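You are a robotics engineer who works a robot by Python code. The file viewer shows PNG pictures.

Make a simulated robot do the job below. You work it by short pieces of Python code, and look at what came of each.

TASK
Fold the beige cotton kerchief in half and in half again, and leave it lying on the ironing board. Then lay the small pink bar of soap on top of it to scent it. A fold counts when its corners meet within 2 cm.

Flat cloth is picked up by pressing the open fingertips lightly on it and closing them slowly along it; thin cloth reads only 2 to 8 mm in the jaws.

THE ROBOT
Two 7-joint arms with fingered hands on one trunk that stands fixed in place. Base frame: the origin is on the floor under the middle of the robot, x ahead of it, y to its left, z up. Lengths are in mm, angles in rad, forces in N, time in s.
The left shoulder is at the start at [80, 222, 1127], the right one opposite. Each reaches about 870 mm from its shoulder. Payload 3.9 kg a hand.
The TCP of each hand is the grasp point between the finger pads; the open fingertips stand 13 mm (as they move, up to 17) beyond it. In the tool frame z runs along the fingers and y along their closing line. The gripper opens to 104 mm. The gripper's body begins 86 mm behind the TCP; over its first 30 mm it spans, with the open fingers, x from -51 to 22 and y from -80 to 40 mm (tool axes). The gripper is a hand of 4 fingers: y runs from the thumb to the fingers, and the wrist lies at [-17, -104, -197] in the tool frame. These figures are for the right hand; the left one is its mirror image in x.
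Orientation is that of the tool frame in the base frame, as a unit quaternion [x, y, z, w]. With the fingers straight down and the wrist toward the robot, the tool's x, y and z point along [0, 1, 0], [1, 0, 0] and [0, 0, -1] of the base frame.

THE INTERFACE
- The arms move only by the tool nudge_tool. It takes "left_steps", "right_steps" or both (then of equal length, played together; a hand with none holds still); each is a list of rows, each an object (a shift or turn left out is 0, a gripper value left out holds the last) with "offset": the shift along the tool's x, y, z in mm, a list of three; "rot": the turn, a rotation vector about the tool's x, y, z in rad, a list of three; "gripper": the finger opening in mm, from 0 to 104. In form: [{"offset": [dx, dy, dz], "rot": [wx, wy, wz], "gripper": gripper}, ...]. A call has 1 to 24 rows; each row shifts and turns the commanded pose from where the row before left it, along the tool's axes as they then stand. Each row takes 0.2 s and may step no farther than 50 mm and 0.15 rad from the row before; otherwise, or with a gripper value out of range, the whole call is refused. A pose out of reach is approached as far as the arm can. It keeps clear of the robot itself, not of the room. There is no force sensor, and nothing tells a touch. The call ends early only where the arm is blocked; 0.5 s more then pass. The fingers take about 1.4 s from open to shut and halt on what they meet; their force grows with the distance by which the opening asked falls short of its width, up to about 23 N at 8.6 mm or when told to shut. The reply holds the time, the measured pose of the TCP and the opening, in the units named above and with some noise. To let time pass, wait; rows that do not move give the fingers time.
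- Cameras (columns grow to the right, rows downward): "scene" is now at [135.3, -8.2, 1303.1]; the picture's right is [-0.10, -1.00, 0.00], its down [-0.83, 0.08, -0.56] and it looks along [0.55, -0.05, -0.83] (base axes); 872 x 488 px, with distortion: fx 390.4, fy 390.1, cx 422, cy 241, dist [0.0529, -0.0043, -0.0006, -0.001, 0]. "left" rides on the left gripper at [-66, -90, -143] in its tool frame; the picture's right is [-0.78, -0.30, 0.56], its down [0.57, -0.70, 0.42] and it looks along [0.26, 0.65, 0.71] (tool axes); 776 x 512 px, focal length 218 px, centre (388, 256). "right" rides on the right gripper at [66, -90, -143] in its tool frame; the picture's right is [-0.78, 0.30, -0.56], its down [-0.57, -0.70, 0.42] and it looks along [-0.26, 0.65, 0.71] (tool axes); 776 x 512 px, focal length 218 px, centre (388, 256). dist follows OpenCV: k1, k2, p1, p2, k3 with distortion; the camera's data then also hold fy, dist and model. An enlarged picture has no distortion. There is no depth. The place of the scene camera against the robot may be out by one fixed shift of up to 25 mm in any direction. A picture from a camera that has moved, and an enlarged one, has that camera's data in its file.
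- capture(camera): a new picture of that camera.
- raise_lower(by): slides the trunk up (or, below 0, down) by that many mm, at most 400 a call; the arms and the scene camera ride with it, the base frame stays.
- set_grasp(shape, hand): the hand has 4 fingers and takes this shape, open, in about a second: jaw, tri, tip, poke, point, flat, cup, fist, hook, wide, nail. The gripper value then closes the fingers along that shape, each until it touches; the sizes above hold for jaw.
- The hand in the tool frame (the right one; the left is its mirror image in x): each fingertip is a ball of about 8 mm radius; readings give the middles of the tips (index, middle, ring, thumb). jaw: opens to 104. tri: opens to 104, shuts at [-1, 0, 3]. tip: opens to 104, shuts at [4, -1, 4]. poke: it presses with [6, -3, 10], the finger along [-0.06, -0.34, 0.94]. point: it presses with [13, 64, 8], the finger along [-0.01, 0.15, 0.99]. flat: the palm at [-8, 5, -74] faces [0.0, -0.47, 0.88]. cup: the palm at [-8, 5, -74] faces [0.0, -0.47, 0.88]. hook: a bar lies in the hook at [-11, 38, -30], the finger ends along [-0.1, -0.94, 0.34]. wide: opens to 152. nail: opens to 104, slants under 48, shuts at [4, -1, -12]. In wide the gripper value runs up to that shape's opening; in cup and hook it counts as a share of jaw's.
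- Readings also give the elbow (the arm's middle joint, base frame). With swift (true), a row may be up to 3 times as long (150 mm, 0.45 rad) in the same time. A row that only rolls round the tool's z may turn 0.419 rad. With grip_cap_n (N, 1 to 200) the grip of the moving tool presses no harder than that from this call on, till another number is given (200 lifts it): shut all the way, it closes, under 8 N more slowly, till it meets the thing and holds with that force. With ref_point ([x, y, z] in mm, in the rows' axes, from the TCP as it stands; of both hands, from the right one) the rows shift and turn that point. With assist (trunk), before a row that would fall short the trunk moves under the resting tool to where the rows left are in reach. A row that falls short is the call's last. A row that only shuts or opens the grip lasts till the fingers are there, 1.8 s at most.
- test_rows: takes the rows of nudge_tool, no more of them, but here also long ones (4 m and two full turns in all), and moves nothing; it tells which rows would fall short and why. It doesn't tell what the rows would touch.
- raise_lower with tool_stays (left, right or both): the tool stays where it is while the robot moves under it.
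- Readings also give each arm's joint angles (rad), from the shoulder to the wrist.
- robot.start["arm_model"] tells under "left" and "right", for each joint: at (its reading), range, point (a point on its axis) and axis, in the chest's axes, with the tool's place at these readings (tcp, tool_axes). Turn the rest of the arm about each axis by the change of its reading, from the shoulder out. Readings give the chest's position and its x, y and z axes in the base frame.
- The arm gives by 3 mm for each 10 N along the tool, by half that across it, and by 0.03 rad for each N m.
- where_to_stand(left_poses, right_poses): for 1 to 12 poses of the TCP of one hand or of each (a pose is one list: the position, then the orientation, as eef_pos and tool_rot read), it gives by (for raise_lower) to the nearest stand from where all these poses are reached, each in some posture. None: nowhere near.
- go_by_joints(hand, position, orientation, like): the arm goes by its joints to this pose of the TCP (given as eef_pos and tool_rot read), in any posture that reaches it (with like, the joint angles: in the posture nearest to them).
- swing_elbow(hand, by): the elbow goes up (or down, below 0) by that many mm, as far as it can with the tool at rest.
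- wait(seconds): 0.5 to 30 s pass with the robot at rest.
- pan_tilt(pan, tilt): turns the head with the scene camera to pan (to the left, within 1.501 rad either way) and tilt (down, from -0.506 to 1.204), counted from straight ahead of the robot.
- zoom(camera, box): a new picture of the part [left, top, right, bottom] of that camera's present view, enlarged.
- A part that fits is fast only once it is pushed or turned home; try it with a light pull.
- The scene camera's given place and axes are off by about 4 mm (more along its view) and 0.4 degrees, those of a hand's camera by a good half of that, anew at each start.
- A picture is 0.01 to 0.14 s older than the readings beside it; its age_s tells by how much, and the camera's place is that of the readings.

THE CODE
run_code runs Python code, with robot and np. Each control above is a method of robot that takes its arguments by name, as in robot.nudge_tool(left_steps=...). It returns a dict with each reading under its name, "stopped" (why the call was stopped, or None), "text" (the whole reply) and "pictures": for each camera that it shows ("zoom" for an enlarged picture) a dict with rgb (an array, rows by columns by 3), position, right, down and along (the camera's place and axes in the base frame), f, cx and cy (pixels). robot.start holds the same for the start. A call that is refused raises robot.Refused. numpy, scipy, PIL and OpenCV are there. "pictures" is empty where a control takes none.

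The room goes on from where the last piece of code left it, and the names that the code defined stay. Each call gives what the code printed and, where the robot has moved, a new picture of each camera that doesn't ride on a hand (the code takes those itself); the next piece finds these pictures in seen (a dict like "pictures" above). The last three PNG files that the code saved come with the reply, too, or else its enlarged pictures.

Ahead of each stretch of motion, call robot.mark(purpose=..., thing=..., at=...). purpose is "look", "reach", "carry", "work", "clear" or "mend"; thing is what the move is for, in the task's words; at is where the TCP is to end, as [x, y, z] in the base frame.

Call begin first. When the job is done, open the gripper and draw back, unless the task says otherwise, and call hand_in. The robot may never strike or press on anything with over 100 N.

Request:
begin()

```text
The code runs in /workdir/runs/start0.
time_s: 0.0
left_eef_pos: [469.5, 306.9, 1160.5]
left_tool_rot: [0.707, 0.707, 0.0, 0.0]
left_finger_gap: 103.4
left_shape: jaw
left_fingertips: [[-12.4, 60.1, 3.4], [11.3, 59.5, 4.3], [35.3, 60.1, -0.2], [0.1, -59.9, 0.9]]
left_joint angles: [0.494, 1.527, 0.239, 2.255, 1.536, -1.688, 0.803]
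left_elbow: [148.3, 505.5, 1146.1]
right_eef_pos: [587.1, -147.8, 1080.3]
right_tool_rot: [0.707, 0.707, 0.001, 0.0]
right_finger_gap: 103.8
right_shape: jaw
right_fingertips: [[12.2, 58.6, 3.5], [-10.7, 59.6, 4.1], [-35.2, 59.4, -0.1], [-0.5, -60.0, 0.9]]
right_joint angles: [1.243, 1.124, -0.675, 1.719, -1.967, 1.566, -2.384]
right_elbow: [296.2, -423.5, 1153.9]
trunk travel left (down, up): [-577.0, 363.0]
chest position: [0.1, -0.6, 1124.5]
chest axes: [[1.0, 0.0, -0.0002], [0.0, 1.0, 0.0], [0.0002, 0.0, 1.0]]
head pan, tilt: [-0.098, 0.981]
at 0 s; pictures: scene
```

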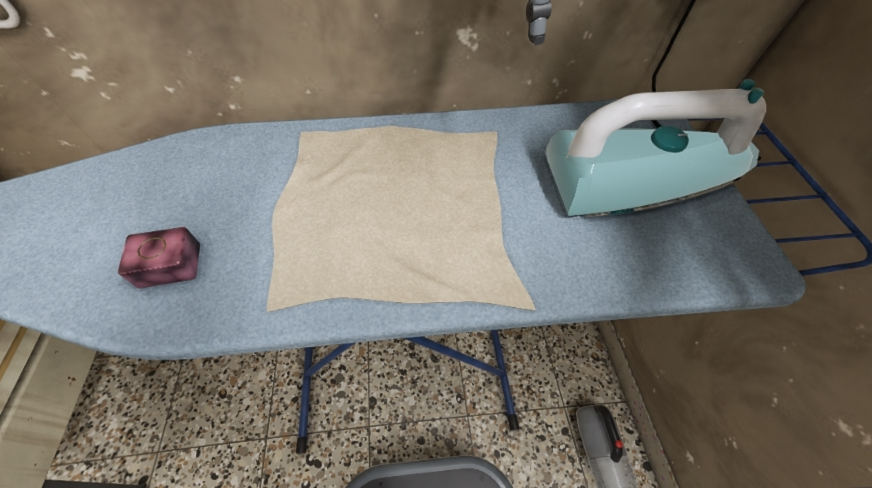

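```python
import numpy as np, cv2
from PIL import Image
print({k:v for k,v in robot.start.items() if k not in('pictures','text')})
P={}
for c in ['scene','left','right']:
    r=robot.capture(camera=c); p=r['pictures'][c]; P[c]=p
    print(c,{k:v for k,v in p.items() if k!='rgb'})
    Image.fromarray(p['rgb']).save(f'{c}0.png')
```

```text
{'stopped': None, 'time_s': 0.0, 'left_eef_pos': [469.5, 306.9, 1160.5], 'left_tool_rot': [0.707, 0.707, 0.0, 0.0], 'left_finger_gap': 103.4, 'left_shape': 'jaw', 'left_fingertips': [[-12.4, 60.1, 3.4], [11.3, 59.5, 4.3], [35.3, 60.1, -0.2], [0.1, -59.9, 0.9]], 'left_joint angles': [0.494, 1.527, 0.239, 2.255, 1.536, -1.688, 0.803], 'left_elbow': [148.3, 505.5, 1146.1], 'right_eef_pos': [587.1, -147.8, 1080.3], 'right_tool_rot': [0.707, 0.707, 0.001, 0.0], 'right_finger_gap': 103.8, 'right_shape': 'jaw', 'right_fingertips': [[12.2, 58.6, 3.5], [-10.7, 59.6, 4.1], [-35.2, 59.4, -0.1], [-0.5, -60.0, 0.9]], 'right_joint angles': [1.243, 1.124, -0.675, 1.719, -1.967, 1.566, -2.384], 'right_elbow': [296.2, -423.5, 1153.9], 'trunk travel left (down, up)': [-577.0, 363.0], 'chest position': [0.1, -0.6, 1124.5], 'chest axes': [[1.0, 0.0, -0.0002], [0.0, 1.0, 0.0], [0.0002, 0.0, 1.0]], 'head pan, tilt': [-0.098, 0.981], 'arm_model': {'left': {'at': [0.49323, 1.52699, 0.23981, 2.25409, 1.53624, -1.68791, 0.80303], 'range': [[-1.15192, 2.96706], [-0.40143, 2.56563], [-2.56563, 2.56563], [0.03491, 2.51327], [-2.86234, 2.86234], [-2.00713, 2.00713], [-3.00197, 3.00197]], 'point': [[69.8, 153.5, 0.1], [79.5, 222.3, 2.4], [93.4, 307.9, 2.0], [148.0, 504.2, 20.3], [218.2, 446.9, 87.9], [364.9, 324.0, 232.4], [398.0, 324.0, 188.5]], 'axis': [[0.0001, -0.9553, -0.2956], [0.8807, -0.14, 0.4525], [-0.1596, -0.9872, 0.0053], [0.6425, -0.108, -0.7587], [-0.4804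, 0.7146, -0.5085], [-0.5745, -0.6945, -0.4331], [-0.602, 0.0, 0.7985]], 'slides': [False, False, False, False, False, False, False], 'tcp': [469.4, 307.2, 35.9], 'tool_axes': [[0.0001, 1.0, 0.0001], [1.0, -0.0001, 0.0002], [0.0002, 0.0001, -1.0]]}, 'right': {'at': [1.24302, 1.12312, -0.67597, 1.71863, -1.96699, 1.56521, -2.38395], 'range': [[-1.15192, 2.96706], [-0.40143, 2.56563], [-2.56563, 2.56563], [0.03491, 2.51327], [-2.86234, 2.86234], [-2.00713, 2.00713], [-3.00197, 3.00197]], 'point': [[69.8, -153.6, 0.1], [89.3, -219.0, 13.4], [145.1, -285.4, 14.0], [295.8, -423.0, 28.7], [381.4, -368.0, 78.0], [482.8, -164.0, 152.9], [515.9, -164.0, 109.0]], 'axis': [[-0.0001, -0.9554, 0.2955], [-0.3218, -0.2797, -0.9045], [0.6437, -0.7652, 0.0076], [-0.3402, -0.2772, 0.8985], [0.5832, 0.6873, 0.4329], [-0.5492, 0.7263, -0.4134], [0.6018, 0.0005, -0.7987]], 'slides': [False, False, False, False, False, False, False], 'tcp': [587.2, -147.1, -43.6], 'tool_axes': [[-0.0004, 1.0, 0.0003], [1.0, 0.0004, 0.0], [0.0, 0.0003, -1.0]]}}}
scene {'position': array([ 135.3,   -8.2, 1303.1]), 'right': array([-9.770e-02, -9.952e-01,  1.000e-04]), 'down': array([-0.8268,  0.0811, -0.5567]), 'along': array([ 0.554 , -0.0544, -0.8307]), 'f': 390.4, 'cx': 422.0, 'cy': 241.0, 'fy': 390.1, 'dist': array([ 0.0529, -0.0043, -0.0006, -0.001 ,  0.    ]), 'model': 'radial', 'age_s': 0.022}
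left {'position': array([ 379.4,  240.9, 1303.6]), 'right': array([-0.2952, -0.7763, -0.5569]), 'down': array([-0.7016,  0.5719, -0.4251]), 'along': array([ 0.6484,  0.2653, -0.7135]), 'f': 218.1, 'cx': 388.0, 'cy': 256.0, 'age_s': 0.03}
right {'position': array([ 497.8,  -80.5, 1225.6]), 'right': array([ 0.2976, -0.7764,  0.5555]), 'down': array([-0.7002, -0.5731, -0.4258]), 'along': array([ 0.6489, -0.2622, -0.7142]), 'f': 218.1, 'cx': 388.0, 'cy': 256.0, 'age_s': 0.039}
at 0 s; pictures: scene0.png, left0.png, right0.png
```

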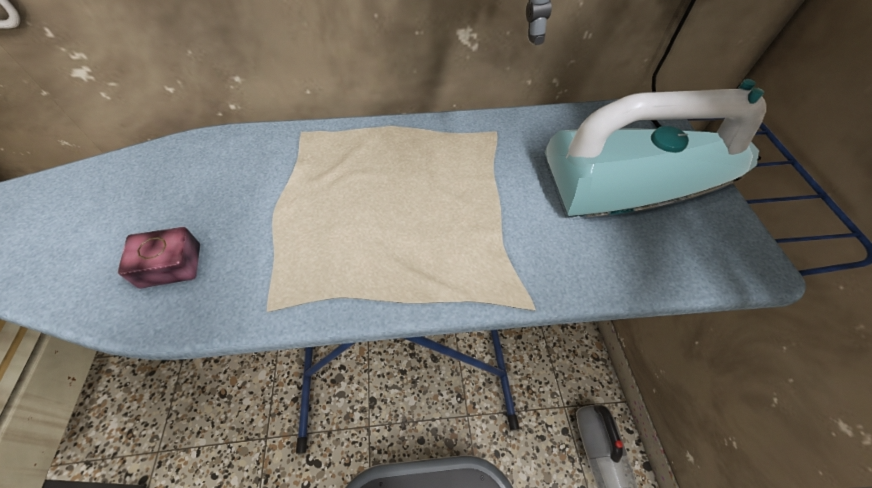

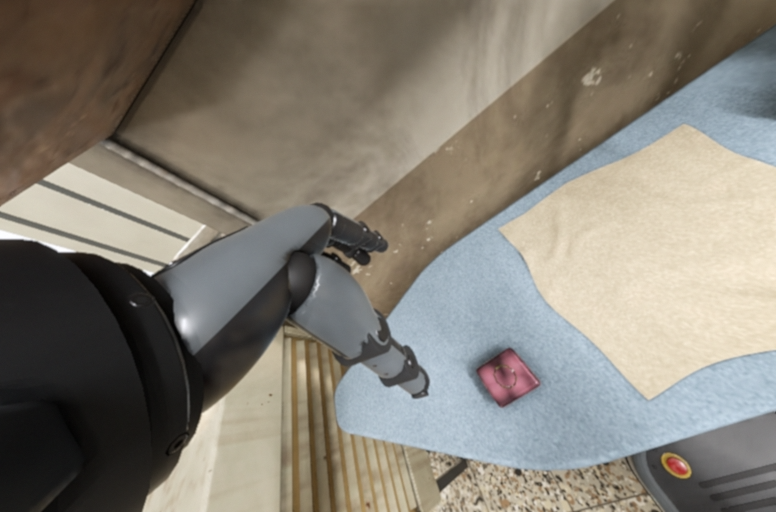

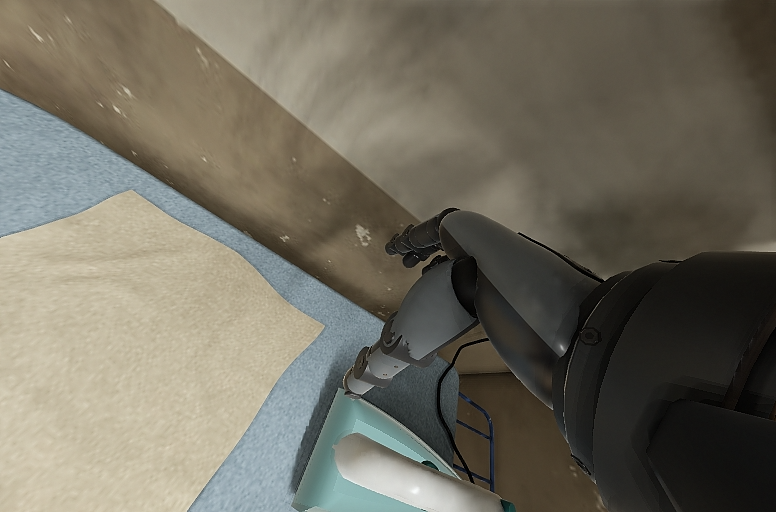

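```python
def ray(p,u,v):
    if 'dist' in p and p['dist'] is not None and np.any(p['dist']):
        K=np.array([[p['f'],0,p['cx']],[0,p.get('fy',p['f']),p['cy']],[0,0,1.]])
        x,y=cv2.undistortPoints(np.array([[[u,v]]],float),K,np.array(p['dist']))[0,0]
    else:
        x=(u-p['cx'])/p['f']; y=(v-p['cy'])/p.get('fy',p['f'])
    d=np.array(p['along'])+x*np.array(p['right'])+y*np.array(p['down'])
    return np.array(p['position'],float), d/np.linalg.norm(d)
def onz(p,u,v,z):
    o,d=ray(p,u,v); return o+d*(z-o[2])/d[2]
def tri(obs):
    A=np.zeros((3,3));b=np.zeros(3);R=[ray(*o) for o in obs]
    for o,d in R:
        M=np.eye(3)-np.outer(d,d);A+=M;b+=M@o
    X=np.linalg.solve(A,b)
    return X,[float(np.linalg.norm(np.cross(X-o,d))) for o,d in R]
def proj(p,X):
    X=np.atleast_2d(X)-p['position']
    x=X@p['right']/(X@p['along']);y=X@p['down']/(X@p['along'])
    if 'dist' in p and p['dist'] is not None:
        k1,k2,p1,p2,k3=p['dist'];r=x*x+y*y;s=1+k1*r+k2*r*r+k3*r**3
        x,y=x*s+2*p1*x*y+p2*(r+2*x*x),y*s+p1*(r+2*y*y)+2*p2*x*y
    return np.stack([x*p['f']+p['cx'],y*p.get('fy',p['f'])+p['cy']],-1)
def zoom(c,box,name=None):
    r=robot.zoom(camera=c,box=box);p=r['pictures']['zoom']
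    if name: Image.fromarray(p['rgb']).save(name)
    return p
Z1=zoom('scene',[240,100,560,330],'z1.png')
Z2=zoom('scene',[90,200,230,310],'z2.png')
Z3=zoom('left',[450,320,570,430],'z3.png')
for z in (Z1,Z2,Z3): print(z['rgb'].shape,{k:v for k,v in z.items() if k!='rgb'})
S,L,R=P['scene'],P['left'],P['right']
print('FL',tri([(S,301,132),(L,499,229),(R,132,190)]),tri([(L,499,229),(R,132,190)]))
print('FR',tri([(S,497,132),(L,686,124),(R,325,326)]),tri([(L,686,124),(R,325,326)]))
print('NL',tri([(S,267,310),(L,649,400)]))
```

```text
(487, 872, 3) {'position': array([ 135.3,   -8.2, 1303.1]), 'right': array([-9.770e-02, -9.952e-01,  1.000e-04]), 'down': array([-0.8268,  0.0811, -0.5567]), 'along': array([ 0.554 , -0.0544, -0.8307]), 'f': 831.0, 'cx': 481.1, 'cy': 298.0, 'age_s': 0.022}
(487, 872, 3) {'position': array([ 135.3,   -8.2, 1303.1]), 'right': array([-9.770e-02, -9.952e-01,  1.000e-04]), 'down': array([-0.8268,  0.0811, -0.5567]), 'along': array([ 0.554 , -0.0544, -0.8307]), 'f': 1751.7, 'cx': 1579.2, 'cy': 181.4, 'age_s': 0.022}
(512, 776, 3) {'position': array([ 379.4,  240.9, 1303.6]), 'right': array([-0.2952, -0.7763, -0.5569]), 'down': array([-0.7016,  0.5719, -0.4251]), 'along': array([ 0.6484,  0.2653, -0.7135]), 'f': 1015.2, 'cx': -179.9, 'cy': -297.9, 'age_s': 0.03}
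FL (array([642.85310024, 144.79473742, 879.07672798]), [9.956347838168933, 5.803655878640158, 4.963776779666111]) (array([641.9549762 , 150.54663078, 878.55512941]), [0.6680755386045202, 0.6680755386043402])
FR (array([ 616.0607365 , -165.7458349 ,  874.57849899]), [10.933316222876696, 3.1632126017658617, 8.050612279172801]) (array([ 612.96449888, -156.43077639,  879.93017442]), [0.4288608643717282, 0.42886086437159987])
NL (array([339.99774391, 160.8824942 , 868.39943037]), [6.845576118479312, 6.845576118479348])
at 0 s; pictures: z1.png, z2.png, z3.png
```

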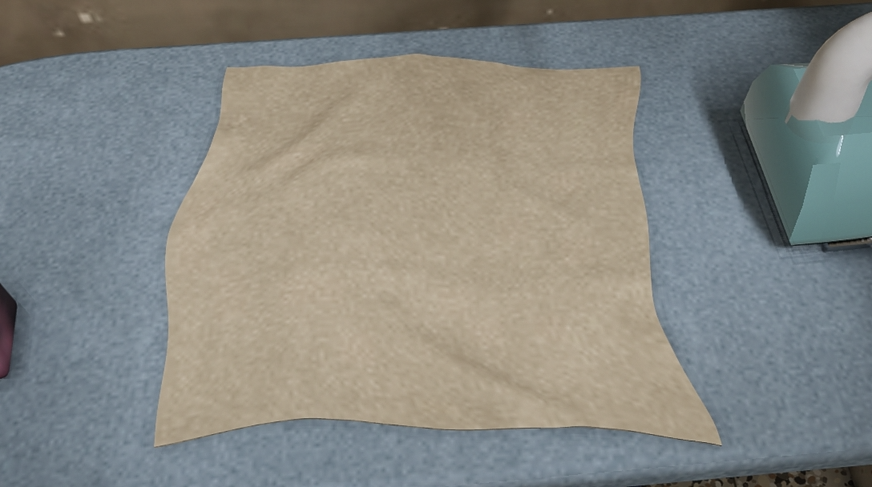

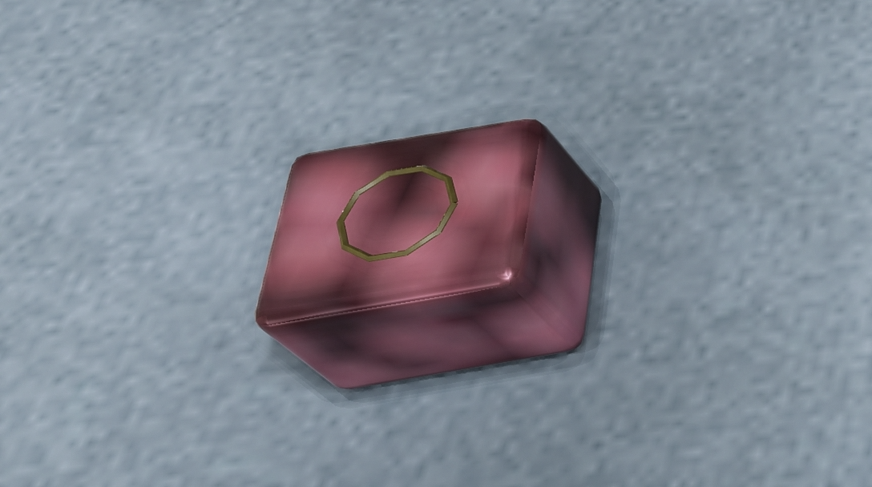

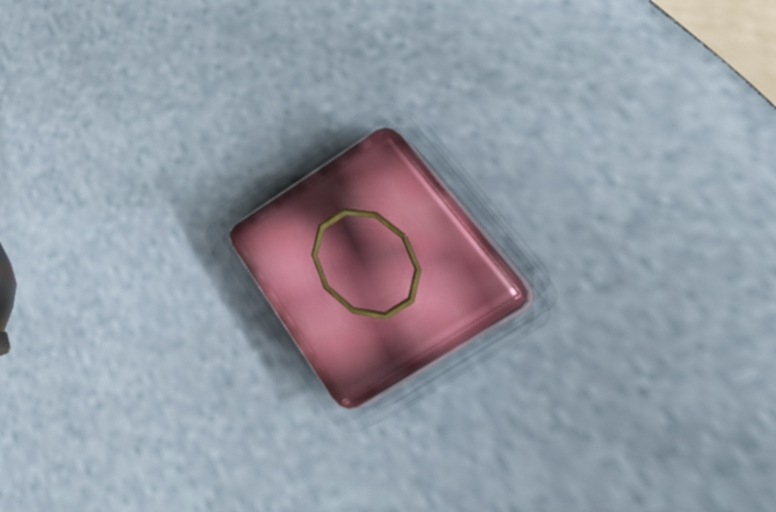

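```python
def corner_zoom(c,u,v,s=24):
    return zoom(c,[u-s*1.5,v-s,u+s*1.5,v+s])
ZZ={}
items=[('scene','FL',301,132),('scene','FR',497,132),('scene','NL',267,310),('scene','NR',535,310),('left','FL',499,229),('left','FR',686,124),('left','NL',649,400),('right','FL',132,190),('right','FR',325,326)]
tiles=[]
for c,n,u,v in items:
    z=corner_zoom(c,u,v,42); ZZ[c,n]=z
    X=onz(P[c],u,v,879); uu,vv=proj(z,X)[0]
    im=z['rgb'];uu=int(round(uu));vv=int(round(vv))
    t=cv2.resize(im[vv-40:vv+40,uu-40:uu+40],(320,320),interpolation=cv2.INTER_CUBIC).copy()
    cv2.drawMarker(t,(162,162),(255,0,0),cv2.MARKER_CROSS,10,1)
    cv2.putText(t,f'{c} {n}',(5,20),0,0.6,(255,255,0),1)
    print(c,n,uu,vv,z['f'],X.round(1))
    tiles.append(t)
Image.fromarray(np.vstack([np.hstack(tiles[i*3:i*3+3]) for i in range(3)])).save('t.png')
```

```text
scene FL 434 243 2276.7 [644.6 135.  879. ]
scene FR 436 242 2283.2 [ 615.1 -175.7  879. ]
scene NL 432 243 2272.2 [339.8 152.  879. ]
scene NR 438 244 2270.1 [ 309.  -157.4  879. ]
left FL 388 256 1329.5 [642.4 150.7 879. ]
left FR 388 256 1329.5 [ 613.  -157.3  879. ]
left NL 388 256 1329.5 [336.4 167.7 879. ]
right FL 388 256 1329.5 [641.1 149.9 879. ]
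right FR 388 256 1329.5 [ 613.7 -156.5  879. ]
at 0 s; pictures: t.png
```

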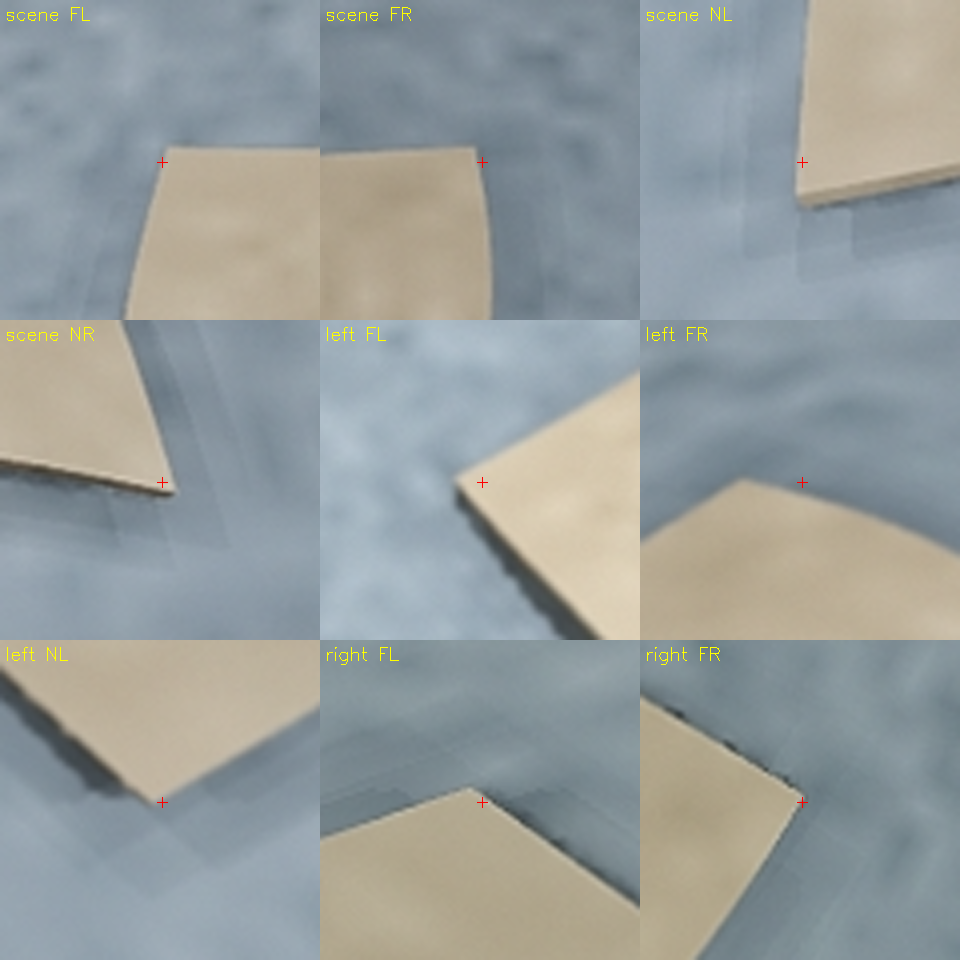

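```python
cen={('scene','FL'):(434,243),('scene','FR'):(436,242),('scene','NL'):(432,243),('scene','NR'):(438,244)}
off={('scene','FL'):(167,147),('scene','FR'):(475-320,148),('scene','NL'):(797-640,195),('scene','NR'):(176,491-320),('left','FL'):(455-320,481-320),('left','FR'):(744-640,478-320),('left','NL'):(154,804-640),('right','FL'):(472-320,787-640),('right','FR'):(804-640,796-640)}
ob={}
for k,(a,b) in off.items():
    c=cen.get(k,(388,256))
    ob[k]=(ZZ[k],c[0]+(a-162)/4,c[1]+(b-162)/4)
for n in ['FL','FR']:
    print(n,tri([ob['left',n],ob['right',n]]))
for k in ob: print(k,onz(*ob[k],880).round(1))
from scipy.optimize import least_squares
def res(x):
    sh=x[:3];z=x[3];out=[]
    for i,n in enumerate(['FL','FR','NL']):
        X=np.array([x[4+2*i],x[5+2*i],z])
        for c in ['scene','left','right']:
            if (c,n) in ob:
                o,d=ray(*ob[c,n])
                if c=='scene':o=o+sh
                out+=list(np.cross(X-o,d))
    return np.array(out)
s=least_squares(res,[0,0,0,880,640,150,613,-157,336,167]);print(s.x.round(1),np.abs(s.fun).max())
SH=s.x[:3]
def fix(p):
    q=dict(p);q['position']=np.array(p['position'])+SH;return q
ZB=s.x[3]
for n in ['FL','FR','NL','NR']:
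    z,u,v=ob['scene',n];print(n,onz(fix(z),u,v,ZB).round(1))
Sf=fix(S)
for nm,(u,v) in dict(nearedge1=(270,350),nearedge2=(540,325),faredge1=(300,121),faredge2=(500,108),iron1=(568,217),iron2=(546,155),).items(): print(nm,onz(Sf,u,v,ZB).round(1))
print('soap ring',tri([(fix(Z2),397,213),(Z3,366,263)]))
print('soap corners',tri([(fix(Z2),294,158),(Z3,232,234)]),tri([(fix(Z2),537,121),(Z3,386,130)]),tri([(fix(Z2),259,322),(Z3,346,405)]),tri([(fix(Z2),516,281),(Z3,526,297)]))
print([onz(fix(Z2),u,v,ZB).round(1) for u,v in [(342,387),(582,348),(601,196)]])
```

```text
FL (array([643.06036464, 151.89129624, 878.28547838]), [1.2087000798535692, 1.208700079853657])
FR (array([ 614.63939826, -156.23194807,  879.41350088]), [0.6682411230472741, 0.6682411230470195])
('scene', 'FL') [644.8 134.3 880. ]
('scene', 'FR') [ 615.6 -175.1  880. ]
('scene', 'NL') [337.5 151.8 880. ]
('scene', 'NR') [ 307.9 -157.7  880. ]
('left', 'FL') [643.4 152.4 880. ]
('left', 'FR') [ 615.  -155.6  880. ]
('left', 'NL') [336.6 168.2 880. ]
('right', 'FL') [641.1 150.1 880. ]
('right', 'FR') [ 613.8 -156.3  880. ]
[ 4.000e-01  1.780e+01 -2.900e+00  8.789e+02  6.428e+02  1.517e+02
  6.147e+02 -1.565e+02  3.367e+02  1.684e+02] 1.0368677371220372
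FL [643.  151.5 878.9]
FR [ 614.  -156.6  878.9]
NL [337.  168.9 878.9]
NR [ 307.6 -139.3  878.9]
nearedge1 [291.1 159.6 878.9]
nearedge2 [ 289.9 -139.5  878.9]
faredge1 [668.1 155.1 878.9]
faredge2 [ 669.6 -173.6  878.9]
iron1 [ 436.2 -217.4  878.9]
iron2 [ 554.1 -219.9  878.9]
soap ring (array([411.11905707, 291.47824444, 917.30026919]), [0.1951954852507531, 0.19519548525066585])
soap corners (array([433.02756621, 324.39613682, 915.88234096]), [0.1404266320599297, 0.14042663205977773]) (array([440.58626248, 264.53076326, 913.70715427]), [0.31565859661303375, 0.3156585966130462]) (array([382.40738388, 318.41179042, 915.29117982]), [0.145969069094966, 0.14596906909501292]) (array([388.95265924, 258.06421341, 914.07583245]), [0.46161482052303726, 0.46161482052310593])
[array([383. , 318.9, 878.9]), array([388.9, 257.4, 878.9]), array([439.1, 262.7, 878.9])]
at 0 s; pictures: none, as the robot has not moved
```

```python
def topview(p,z=879,x0=260,x1=700,y0=-260,y1=260,s=2,grid=True):
    xs=x1-np.arange(int((x1-x0)*s))/s; ys=y1-np.arange(int((y1-y0)*s))/s
    X,Y=np.meshgrid(xs,ys,indexing='ij')
    pts=np.stack([X,Y,np.full_like(X,z)],-1).reshape(-1,3)
    uv=proj(p,pts).astype(np.float32)
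    bad=((pts-p['position'])@p['along'])<5
    uv[bad]=-10
    uv=uv.reshape(len(xs),len(ys),2)
    im=cv2.remap(p['rgb'],uv[...,0],uv[...,1],cv2.INTER_CUBIC)
    if grid:
        st=50 if s<3 else 20
        for x in range(int(np.ceil(x0/st))*st,int(x1),st):
            for y in range(int(np.ceil(y0/st))*st,int(y1),st):
                cv2.drawMarker(im,(int((y1-y)*s),int((x1-x)*s)),(255,0,0),cv2.MARKER_CROSS,5,1)
            cv2.putText(im,str(x),(2,int((x1-x)*s)+4),0,0.4,(255,255,0),1)
        for y in range(int(np.ceil(y0/st))*st,int(y1),st):
            cv2.putText(im,str(y),(int((y1-y)*s)-12,12),0,0.4,(255,255,0),1)
    return im
Image.fromarray(topview(fix(Z1))).save('top.png')
print('wall marks',tri([(Sf,468,38),(R,362,236)]),tri([(L,592,76),(R,362,236)]))
print('iron',tri([(Sf,548,146),(R,340,388)]))
z=zoom('scene',[330,260,550,330],'z1.png')
z=zoom('right',[60,160,340,400],'z2.png')
```

```text
wall marks (array([ 742.12882634, -123.02871054,  958.17447358]), [0.30809879417329344, 0.3080987941731642]) (array([ 747.37527159, -122.75828993,  957.39416984]), [3.3001970269892635, 3.300197026989221])
iron (array([ 544.16213788, -210.52118987,  906.18557661]), [1.9823392202955312, 1.982339220295668])
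at 0 s; pictures: top.png, z1.png, z2.png
```

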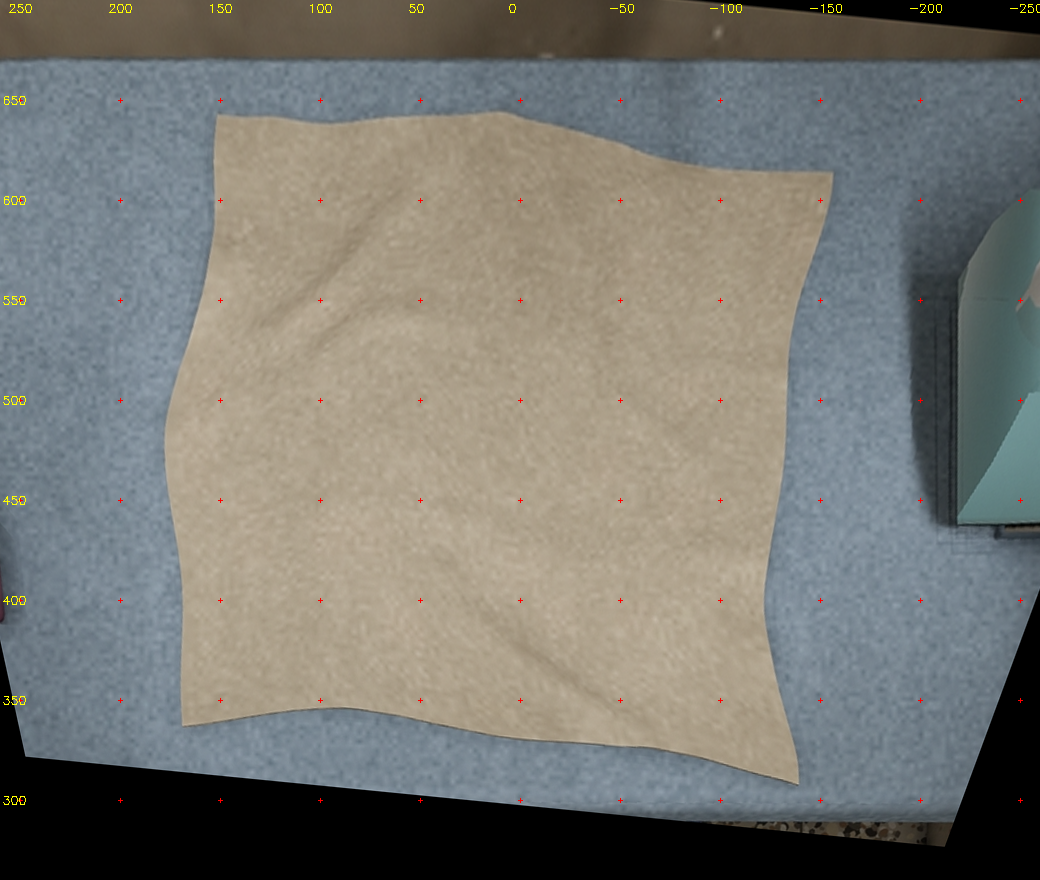

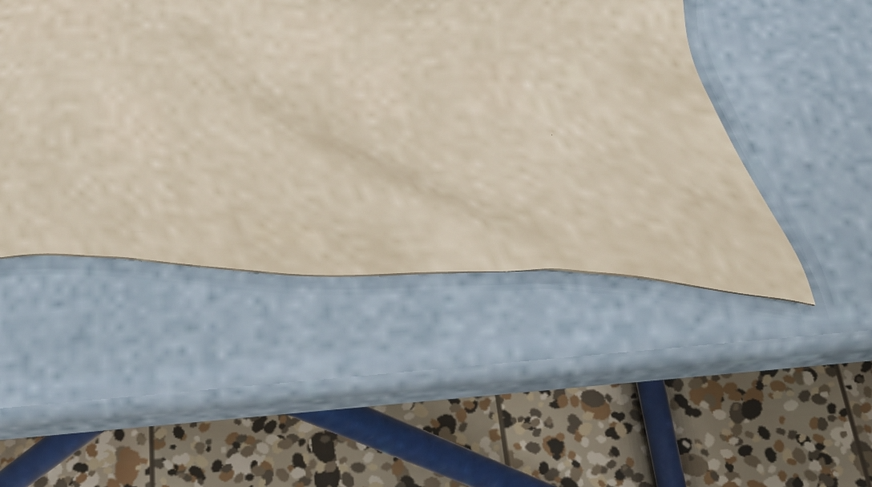

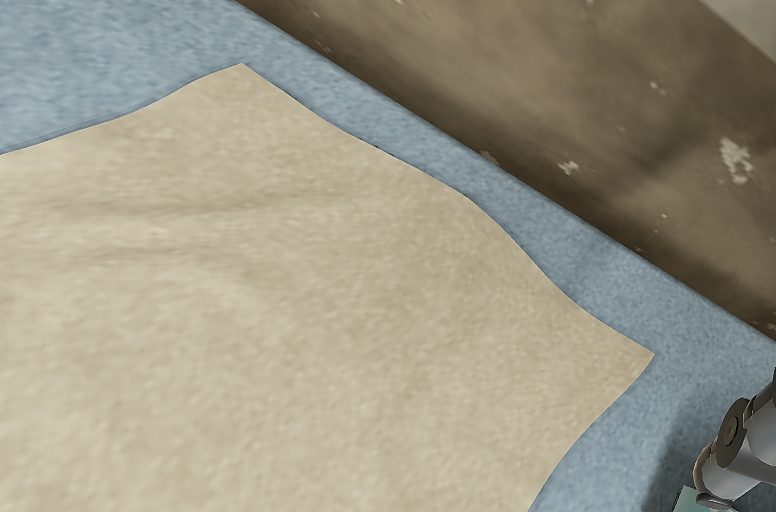

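```python
def mosaic(x0,x1,y0,y1,z=879.5,s=4,step=60):
    # top view built from enlarged scene pictures
    out=np.zeros((int((x1-x0)*s),int((y1-y0)*s),3),np.uint8)
    Sf=fix(robot.capture(camera='scene')['pictures']['scene'])
    for xa in np.arange(x1,x0,-step*1.5):
        for ya in np.arange(y1,y0,-step*2):
            xb=max(xa-step*1.5,x0);yb=max(ya-step*2,y0)
            uv=proj(Sf,np.array([[xa,ya,z],[xa,yb,z],[xb,ya,z],[xb,yb,z]]))
            b=[max(0,uv[:,0].min()-5),max(0,uv[:,1].min()-5),min(872,uv[:,0].max()+5),min(488,uv[:,1].max()+5)]
            zz=fix(zoom('scene',[float(v) for v in b]))
            t=topview(zz,z,xb,xa,yb,ya,s,False)
            i=int((x1-xa)*s);j=int((y1-ya)*s)
            out[i:i+t.shape[0],j:j+t.shape[1]]=t
    return out
M=mosaic(300,660,-170,190)
m=cv2.GaussianBlur((M[...,0].astype(np.float32)-M[...,2]),(0,0),1.0)
mask=(m>5).astype(np.uint8)
cs,_=cv2.findContours(mask,cv2.RETR_EXTERNAL,cv2.CHAIN_APPROX_NONE);c=max(cs,key=len)[:,0].astype(float)
pts=np.stack([660-c[:,1]/4,190-c[:,0]/4],1)
C0=dict(FL=(643,151.5),NL=(337,168.9),NR=(307.6,-139.3),FR=(614,-156.6))
idx={k:int(np.argmin(np.linalg.norm(pts-v,axis=1))) for k,v in C0.items()};print(idx,len(pts))
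from scipy.ndimage import gaussian_filter1d as gf
img=np.full((800,1000,3),255,np.uint8)
ks=sorted(idx,key=idx.get)
for i in range(4):
    a,b=idx[ks[i]],idx[ks[(i+1)%4]]
    e=pts[a:b+1] if b>a else np.vstack([pts[a:],pts[:b+1]])
    e2=gf(e,6,axis=0,mode='nearest');d=np.diff(e2,axis=0);s_=np.cumsum(np.linalg.norm(d,axis=1))
    ang=np.unwrap(np.arctan2(d[:,1],d[:,0]));ang-=np.median(ang)
    print(ks[i],ks[(i+1)%4],s_[-1].round(1))
    cv2.polylines(img,[np.stack([s_*3+20,100+200*i-ang*250],1).astype(np.int32)],False,(0,0,0))
for x in range(0,330,10): cv2.line(img,(20+3*x,0),(20+3*x,800),(220,220,255) if x%50 else (150,150,255))
Image.fromarray(img).save('t.png')
```

```text
{'FL': 543, 'NL': 1762, 'NR': 2993, 'FR': 4214} 4900
FL NL 307.5
NL NR 310.9
NR FR 309.9
FR FL 310.6
at 0 s; pictures: t.png
```

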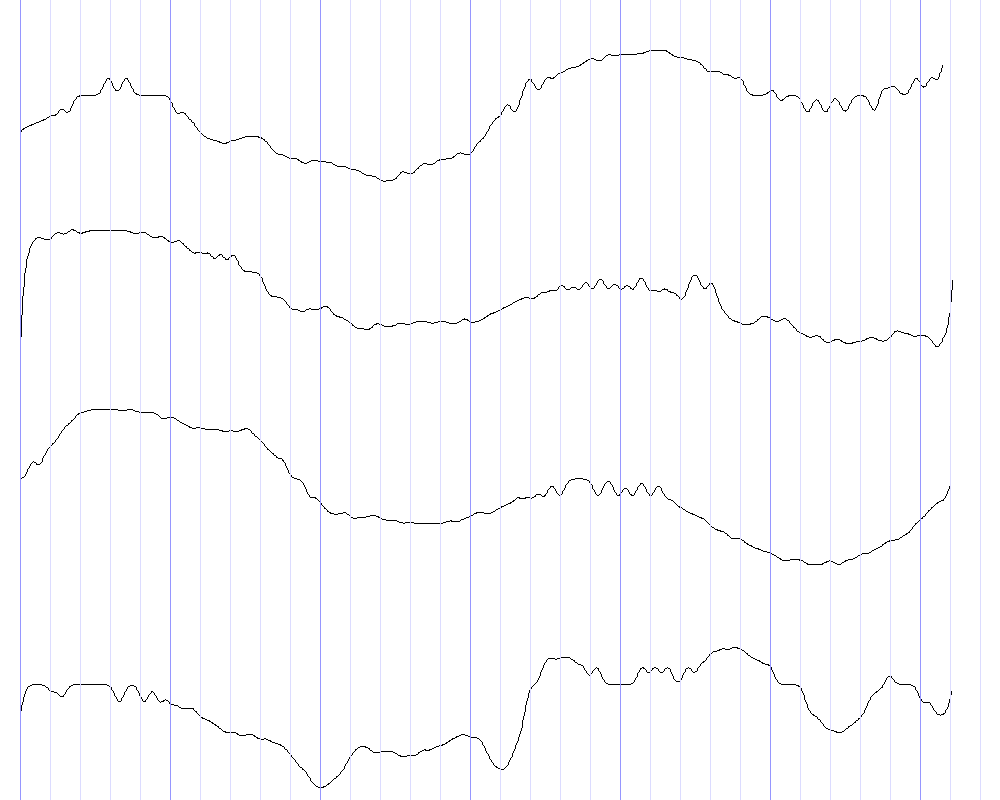

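```python
from scipy.spatial.transform import Rotation as Ro
R0=Ro.from_quat([0.70710678,0.70710678,0,0])
def ori(yaw=0,pitch=0,roll=0):
    # degrees; yaw about base z; pitch>0: fingers swing toward the finger side (tool +y); roll about tool y
    return Ro.from_euler('z',yaw,degrees=True)*R0*Ro.from_euler('x',-pitch,degrees=True)*Ro.from_euler('y',roll,degrees=True)
def pose(p,r): return [float(v) for v in p]+[float(v) for v in r.as_quat()]
AM=robot.start['arm_model']
def fk(h,q):
    m=AM[h];Rr=np.eye(3);t=np.zeros(3);pts=[]
    for i in range(7):
        a=np.array(m['axis'][i]);a=a/np.linalg.norm(a);p=np.array(m['point'][i])
        pts.append(Rr@p+t)
        Ri=Ro.from_rotvec(a*(q[i]-m['at'][i])).as_matrix()
        t=Rr@(p-Ri@p)+t;Rr=Rr@Ri
    return Rr@np.array(m['tcp'])+t,Rr@np.array(m['tool_axes']).T,np.array(pts)
def ik(h,p,r,q0,cz):
    rg=np.array(AM[h]['range']);p=np.array(p)-[0,0,cz];q0=np.array(q0)
    def f(q):
        a,b,_=fk(h,q);return np.r_[a-p,200*Ro.from_matrix(b@r.as_matrix().T).as_rotvec(),0.5*(q-q0)]
    s=least_squares(f,np.clip(q0,rg[:,0]+.06,rg[:,1]-.06),bounds=(rg[:,0]+.05,rg[:,1]-.05))
    return s.x,np.linalg.norm(s.fun[:6])
LP=[([606,130,892],ori(-3)),([490,138,970],ori(-3)),([387,145,897],ori(-3,10)),([310,148,897],ori(-3,10)),([380,-100,892],ori(-95)),([390,110,897],ori(-95,10)),([411,291,905],ori(7)),([400,90,915],ori(0))]
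RP=[([580,-124,892],ori(-5)),([460,-117,970],ori(-5)),([358,-110,897],ori(-5,10)),([285,-107,897],ori(-5,10))]
print(robot.where_to_stand(left_poses=[pose(*a) for a in LP],right_poses=[pose(*a) for a in RP])['text'])
for up in (100,160,220):
    print('up',up)
    for h,PP in (('left',LP),('right',RP)):
        q=AM[h]['at']
        for p,r in PP:
            q,e=ik(h,p,r,q,1124.5+up);print(h,p,q.round(2),round(e,1),(fk(h,q)[2][3]+[0,0,1124.5+up]).round())
```

```text
by: 200.0
up 100
left [606, 130, 892] [ 0.56  0.73 -0.81  1.85  0.39 -1.26  0.96] 0.0 [ 243.  383. 1047.]
left [490, 138, 970] [ 0.38  0.9  -0.68  2.38  0.41 -1.54  1.05] 0.0 [ 192.  429. 1056.]
left [387, 145, 897] [-0.62 -0.01 -0.6   2.46 -0.44 -1.11  0.18] 0.1 [-79. 190. 974.]
left [310, 148, 897] [-1.1  -0.12 -0.82  2.46 -0.8  -0.73  0.18] 31.3 [-167.  128. 1067.]
left [380, -100, 892] [ 0.03 -0.33 -0.6   1.95  0.31 -1.81 -0.93] 0.0 [102. 114. 957.]
left [390, 110, 897] [-0.02  0.08 -0.07  2.22  1.01 -1.96 -1.06] 0.0 [ 94. 245. 936.]
left [411, 291, 905] [-0.26 -0.24  0.02  2.42 -0.16 -1.51 -0.15] 0.0 [ 30. 154. 945.]
left [400, 90, 915] [-0.4  -0.23 -0.69  2.32 -0.61 -1.46  0.22] 0.0 [-12. 137. 958.]
right [580, -124, 892] [ 0.86  0.95 -0.95  1.77 -2.47  1.22 -2.05] 0.0 [ 282. -413. 1136.]
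right [460, -117, 970] [ 0.84  1.16 -0.85  2.26 -2.36  1.48 -1.85] 0.0 [ 251. -453. 1174.]
right [358, -110, 897] [ 2.    0.56 -2.23  2.46 -2.5   1.36 -0.46] 0.0 [ 355. -234. 1366.]
right [285, -107, 897] [ 2.69 -0.35 -2.03  2.46 -2.1   1.01  0.39] 3.0 [ 185.   31. 1382.]
up 160
left [606, 130, 892] [ 0.49  0.66 -0.84  1.73  0.29 -1.14  0.95] 0.0 [ 228.  368. 1085.]
left [490, 138, 970] [ 0.27  0.84 -0.75  2.28  0.26 -1.41  1.03] 0.0 [ 166.  421. 1093.]
left [387, 145, 897] [-0.16  0.95 -0.92  2.35 -0.4  -1.1   1.28] 0.0 [  44.  445. 1098.]
left [310, 148, 897] [-0.39  1.05 -0.98  2.45 -0.66 -1.07  1.4 ] 0.0 [  -8.  458. 1131.]
left [380, -100, 892] [ 0.52  0.45 -1.05  1.97  0.92 -1.16 -0.39] 0.0 [ 238.  310. 1059.]
left [390, 110, 897] [ 0.08  0.85 -0.47  2.14  1.45 -1.2  -0.99] 0.0 [ 119.  431. 1087.]
left [411, 291, 905] [-0.43  0.19 -0.13  2.33  0.   -1.26  0.24] 0.0 [ -30.  268. 1014.]
left [400, 90, 915] [-0.38  0.03 -0.68  2.24 -0.49 -1.34  0.46] 0.0 [ -17.  209. 1007.]
right [580, -124, 892] [ 0.79  0.88 -0.99  1.68 -2.58  1.13 -2.02] 0.0 [ 277. -402. 1170.]
right [460, -117, 970] [ 0.74  1.1  -0.92  2.22 -2.53  1.41 -1.83] 0.0 [ 244. -449. 1205.]
right [358, -110, 897] [ 1.51  0.77 -2.07  2.38 -2.81  1.52 -0.78] 0.0 [ 359. -329. 1306.]
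right [285, -107, 897] [ 1.47  0.56 -2.13  2.46 -2.8   1.76 -0.59] 0.0 [ 373. -278. 1274.]
up 220
left [606, 130, 892] [ 0.44  0.57 -0.86  1.57  0.19 -1.01  0.95] 0.0 [ 217.  349. 1125.]
left [490, 138, 970] [ 0.19  0.77 -0.79  2.15  0.13 -1.28  1.01] 0.0 [ 144.  407. 1132.]
left [387, 145, 897] [-0.22  0.84 -0.91  2.15 -0.52 -0.95  1.3 ] 0.0 [  26.  422. 1137.]
left [310, 148, 897] [-0.43  0.92 -0.94  2.24 -0.75 -0.93  1.43] 0.0 [ -28.  434. 1168.]
left [380, -100, 892] [ 0.48  0.42 -1.1   1.83  0.89 -1.05 -0.48] 0.0 [ 225.  304. 1109.]
left [390, 110, 897] [ 0.12  0.85 -0.61  2.    1.46 -1.08 -1.1 ] 0.0 [ 126.  428. 1146.]
left [411, 291, 905] [-0.45  0.05 -0.1   2.17 -0.05 -1.09  0.12] 0.0 [ -34.  229. 1072.]
left [400, 90, 915] [-0.51 -0.12 -0.61  2.08 -0.54 -1.09  0.35] 0.0 [ -43.  164. 1081.]
right [580, -124, 892] [ 0.73  0.8  -1.03  1.55 -2.67  1.03 -2.01] 0.0 [ 273. -387. 1203.]
right [460, -117, 970] [ 0.65  1.04 -0.99  2.13 -2.68  1.32 -1.82] 0.0 [ 235. -441. 1234.]
right [358, -110, 897] [ 1.53  0.49 -2.25  2.19 -2.81  1.47 -0.54] 0.0 [ 378. -257. 1345.]
right [285, -107, 897] [ 1.44  0.35 -2.27  2.27 -2.81  1.7  -0.43] 0.0 [ 375. -227. 1306.]
at 0 s; pictures: scene
```

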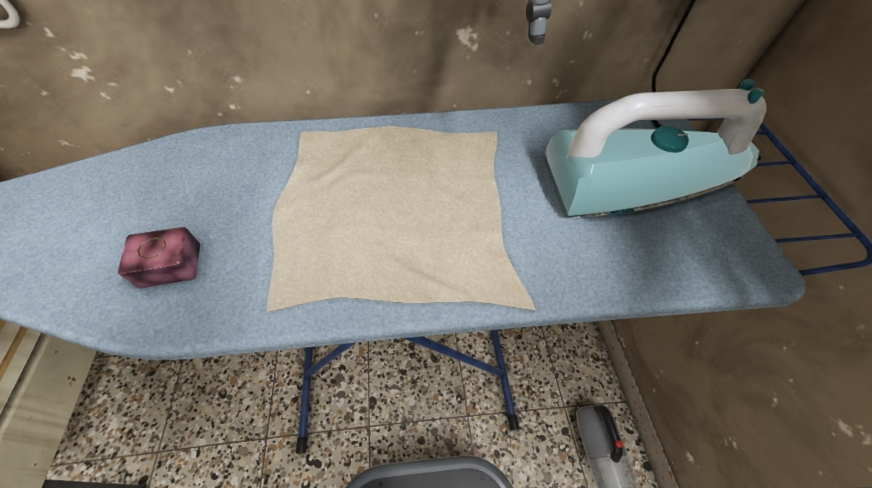

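```python
ST=robot.start
CMD={h:(np.array(ST[h+'_eef_pos']),R0) for h in('left','right')}
def rows_from(p,r,wps):
    rows=[]
    for w in wps:
        p2,r2=np.array(w[0],float),w[1]
        row={'offset':[float(v) for v in r.inv().apply(p2-p)],'rot':[float(v) for v in (r.inv()*r2).as_rotvec()]}
        if len(w)>2 and w[2] is not None: row['gripper']=float(w[2])
        rows.append(row);p,r=p2,r2
    return rows
for up in (150,200,260):
    d=np.array([0,0,up])
    l=rows_from(*CMD['left'],[(np.array(p)-d,r) for p,r in LP[:4]])
    r_=rows_from(*CMD['right'],[(np.array(p)-d,r) for p,r in RP])
    t=robot.test_rows(left_steps=l,right_steps=r_);print(up,t['text'])
# null-space scan of the right arm at the laying poses
for up in (200,260):
  for p,r in RP[2:]:
    for j2 in (0.6,0.9,1.2,1.5):
        q,e=ik('right',p,r,[0.5,j2,-1.0,2.2,-2.6,1.2,-1.6],1124.5+up);print(up,p,q.round(2),round(e,1),(fk('right',q)[2][3]+[0,0,1124.5+up]).round())
```

```text
150 right hand would fall short: row 4 (row 4: the arm would meet the robot's body; short by 7.0 mm and 0.0 rad; the last pose is in reach with the trunk moved by 50.0 mm; with assist the robot looks for a place from which the rows are in reach)
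left fingertips at the last pose, as now bent (base frame): [[368.0, 133.0, 754.0], [370.0, 156.0, 753.0], [371.0, 180.0, 757.0], [251.0, 152.0, 736.0]]
right fingertips at the last pose, as now bent (base frame): [[345.0, -99.0, 755.0], [344.0, -122.0, 754.0], [340.0, -146.0, 758.0], [226.0, -101.0, 736.0]]
200 every row is in reach
left fingertips at the last pose, as now bent (base frame): [[368.0, 133.0, 704.0], [370.0, 156.0, 703.0], [371.0, 180.0, 707.0], [251.0, 152.0, 686.0]]
right fingertips at the last pose, as now bent (base frame): [[345.0, -99.0, 705.0], [344.0, -122.0, 704.0], [340.0, -146.0, 708.0], [226.0, -101.0, 686.0]]
260 every row is in reach
left fingertips at the last pose, as now bent (base frame): [[368.0, 133.0, 644.0], [370.0, 156.0, 643.0], [371.0, 180.0, 647.0], [251.0, 152.0, 626.0]]
right fingertips at the last pose, as now bent (base frame): [[345.0, -99.0, 645.0], [344.0, -122.0, 644.0], [340.0, -146.0, 648.0], [226.0, -101.0, 626.0]]
200 [358, -110, 897] [ 1.54  0.58 -2.2   2.25 -2.81  1.49 -0.61] 0.0 [ 374. -278. 1335.]
200 [358, -110, 897] [ 1.54  0.58 -2.2   2.25 -2.81  1.49 -0.61] 0.0 [ 374. -278. 1335.]
200 [358, -110, 897] [ 1.54  0.58 -2.2   2.25 -2.81  1.49 -0.61] 0.0 [ 374. -278. 1335.]
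200 [358, -110, 897] [ 1.54  0.58 -2.2   2.25 -2.81  1.49 -0.61] 0.0 [ 374. -278. 1335.]
200 [285, -107, 897] [ 1.45  0.42 -2.22  2.33 -2.81  1.72 -0.48] 0.0 [ 376. -243. 1296.]
200 [285, -107, 897] [ 1.45  0.42 -2.22  2.33 -2.81  1.72 -0.48] 0.0 [ 376. -243. 1296.]
200 [285, -107, 897] [ 1.45  0.42 -2.22  2.33 -2.81  1.72 -0.48] 0.0 [ 376. -243. 1296.]
200 [285, -107, 897] [ 1.45  0.42 -2.22  2.33 -2.81  1.72 -0.48] 0.0 [ 376. -243. 1296.]
260 [358, -110, 897] [ 1.5   0.35 -2.33  2.05 -2.81  1.43 -0.44] 0.0 [ 378. -223. 1361.]
260 [358, -110, 897] [ 1.5   0.35 -2.33  2.05 -2.81  1.43 -0.44] 0.0 [ 378. -223. 1361.]
260 [358, -110, 897] [ 1.5   0.35 -2.33  2.05 -2.81  1.43 -0.44] 0.0 [ 378. -223. 1361.]
260 [358, -110, 897] [ 1.5   0.35 -2.33  2.05 -2.81  1.43 -0.44] 0.0 [ 378. -223. 1361.]
260 [285, -107, 897] [ 1.4   0.24 -2.34  2.13 -2.81  1.65 -0.35] 0.0 [ 369. -200. 1322.]
260 [285, -107, 897] [ 1.4   0.24 -2.34  2.13 -2.81  1.65 -0.35] 0.0 [ 369. -201. 1322.]
260 [285, -107, 897] [ 1.4   0.24 -2.34  2.13 -2.81  1.65 -0.35] 0.0 [ 369. -201. 1322.]
260 [285, -107, 897] [ 1.4   0.24 -2.34  2.13 -2.81  1.65 -0.35] 0.0 [ 369. -201. 1322.]
at 0 s; pictures: scene
```

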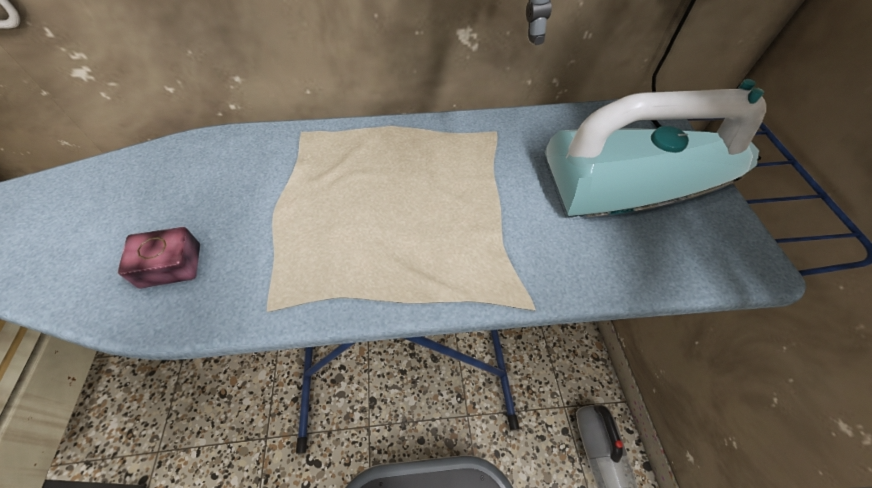

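```python
from scipy.spatial.transform import Slerp
LAST={}
def show(r,tips=True):
    LAST.update({k:v for k,v in r.items() if k not in('pictures','text')})
    print('t',r.get('time_s'),'stopped',r.get('stopped'))
    for h in('left','right'):
        p=np.array(r[h+'_eef_pos']);q=Ro.from_quat(r[h+'_tool_rot'])
        print(h,p,'err',(p-CMD[h][0]).round(1),'rot err',(q*CMD[h][1].inv()).as_rotvec().round(3),'gap',r[h+'_finger_gap'])
        if tips: print('   tips',r[h+'_fingertips'],'z',(q.apply(np.array(r[h+'_fingertips']))+p)[:,2].round(1))
def go(left=None,right=None,quiet=False,**kw):
    a={}
    for h,w in(('left',left),('right',right)):
        if w: a[h+'_steps']=rows_from(*CMD[h],w)
    r=robot.nudge_tool(**a,**kw)
    for h,w in(('left',left),('right',right)):
        if w: CMD[h]=(np.array(w[-1][0],float),w[-1][1])
    if not quiet: show(r)
    if r.get('stopped'): print(r['text'])
    return r
def test(left=None,right=None):
    a={}
    for h,w in(('left',left),('right',right)):
        if w: a[h+'_steps']=rows_from(*CMD[h],w)
    return robot.test_rows(**a)['text']
def ease(n):
    t=np.arange(1,n+1)/n;return 0.35*t+0.65*(0.5-0.5*np.cos(np.pi*t))
def bez(P_,t):
    P_=[np.array(p,float) for p in P_]
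    while len(P_)>1:P_=[(1-t)*a+t*b for a,b in zip(P_[:-1],P_[1:])]
    return P_[0]
def path(h,ctrl,r1,n,g0=None,g1=None,start=None):
    p0,r0=start or CMD[h];sl=Slerp([0,1],Ro.concatenate([r0,r1]))
    return [(bez([p0]+list(ctrl),t),sl(min(t,1)),None if g1 is None else g0+(g1-g0)*t) for t in ease(n)]
def cams(tag,which=('left','right'),save=True):
    o={}
    for c in which:
        o[c]=robot.capture(camera=c)['pictures'][c]
        if save: Image.fromarray(o[c]['rgb']).save(f'{c}_{tag}.png')
    return o
robot.mark(purpose='reach',thing='far corners of the kerchief',at=[607,130,935])
r=robot.raise_lower(by=210,tool_stays='both');show(r)
for h in('left','right'): CMD[h]=(np.array(r[h+'_eef_pos']),R0)
l=path('left',[[590,150,1040],[607,130,935]],ori(-2),11,104,32)
rr=path('right',[[581,-124,1000],[580,-124,935]],ori(-5),11,104,32)
print(test(l,rr))
r=go(l,rr)
C1=cams('1')
```

```text
t 1.8 stopped the arm was blocked; the commanded pose is now the measured one
left [ 470.3  307.5 1158.9] err [ 0.8  0.6 -1.6] rot err [0. 0. 0.] gap 103.9
   tips [[-12.4, 60.1, 3.4], [11.3, 59.5, 4.3], [35.3, 60.1, -0.2], [0.1, -59.9, 0.9]] z [1155.5 1154.6 1159.1 1158. ]
right [ 587.  -145.8 1074.8] err [-0.1  2.  -5.5] rot err [0.    0.011 0.   ] gap 103.8
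   tips [[12.2, 58.6, 3.5], [-10.7, 59.6, 4.1], [-35.5, 58.7, 0.3], [-0.5, -60.0, 0.9]] z [1070.6 1070.  1073.8 1074.6]
every row is in reach
left fingertips at the last pose, as now bent (base frame): [[666.0, 116.0, 933.0], [668.0, 139.0, 932.0], [668.0, 163.0, 936.0], [547.0, 132.0, 935.0]]
right fingertips at the last pose, as now bent (base frame): [[639.0, -118.0, 934.0], [638.0, -141.0, 933.0], [635.0, -165.0, 937.0], [519.0, -119.0, 936.0]]
t 4.5 stopped None
left [607.2 129.6 936. ] err [ 0.2 -0.4  1. ] rot err [0.    0.    0.001] gap 34.8
   tips [[-8.9, 23.4, 3.4], [10.8, 24.2, 4.0], [31.8, 23.4, 0.7], [0.1, -26.2, 3.0]] z [932.6 932.  935.3 933. ]
right [ 579.1 -125.8  937. ] err [-0.9 -1.8  2. ] rot err [-0.002  0.009  0.002] gap 33.8
   tips [[8.8, 22.9, 3.2], [-10.7, 22.4, 3.0], [-31.7, 24.0, 0.3], [0.9, -24.0, 3.4]] z [933.6 933.8 936.6 933.8]
at 4 s; pictures: scene, left_1.png, right_1.png
```

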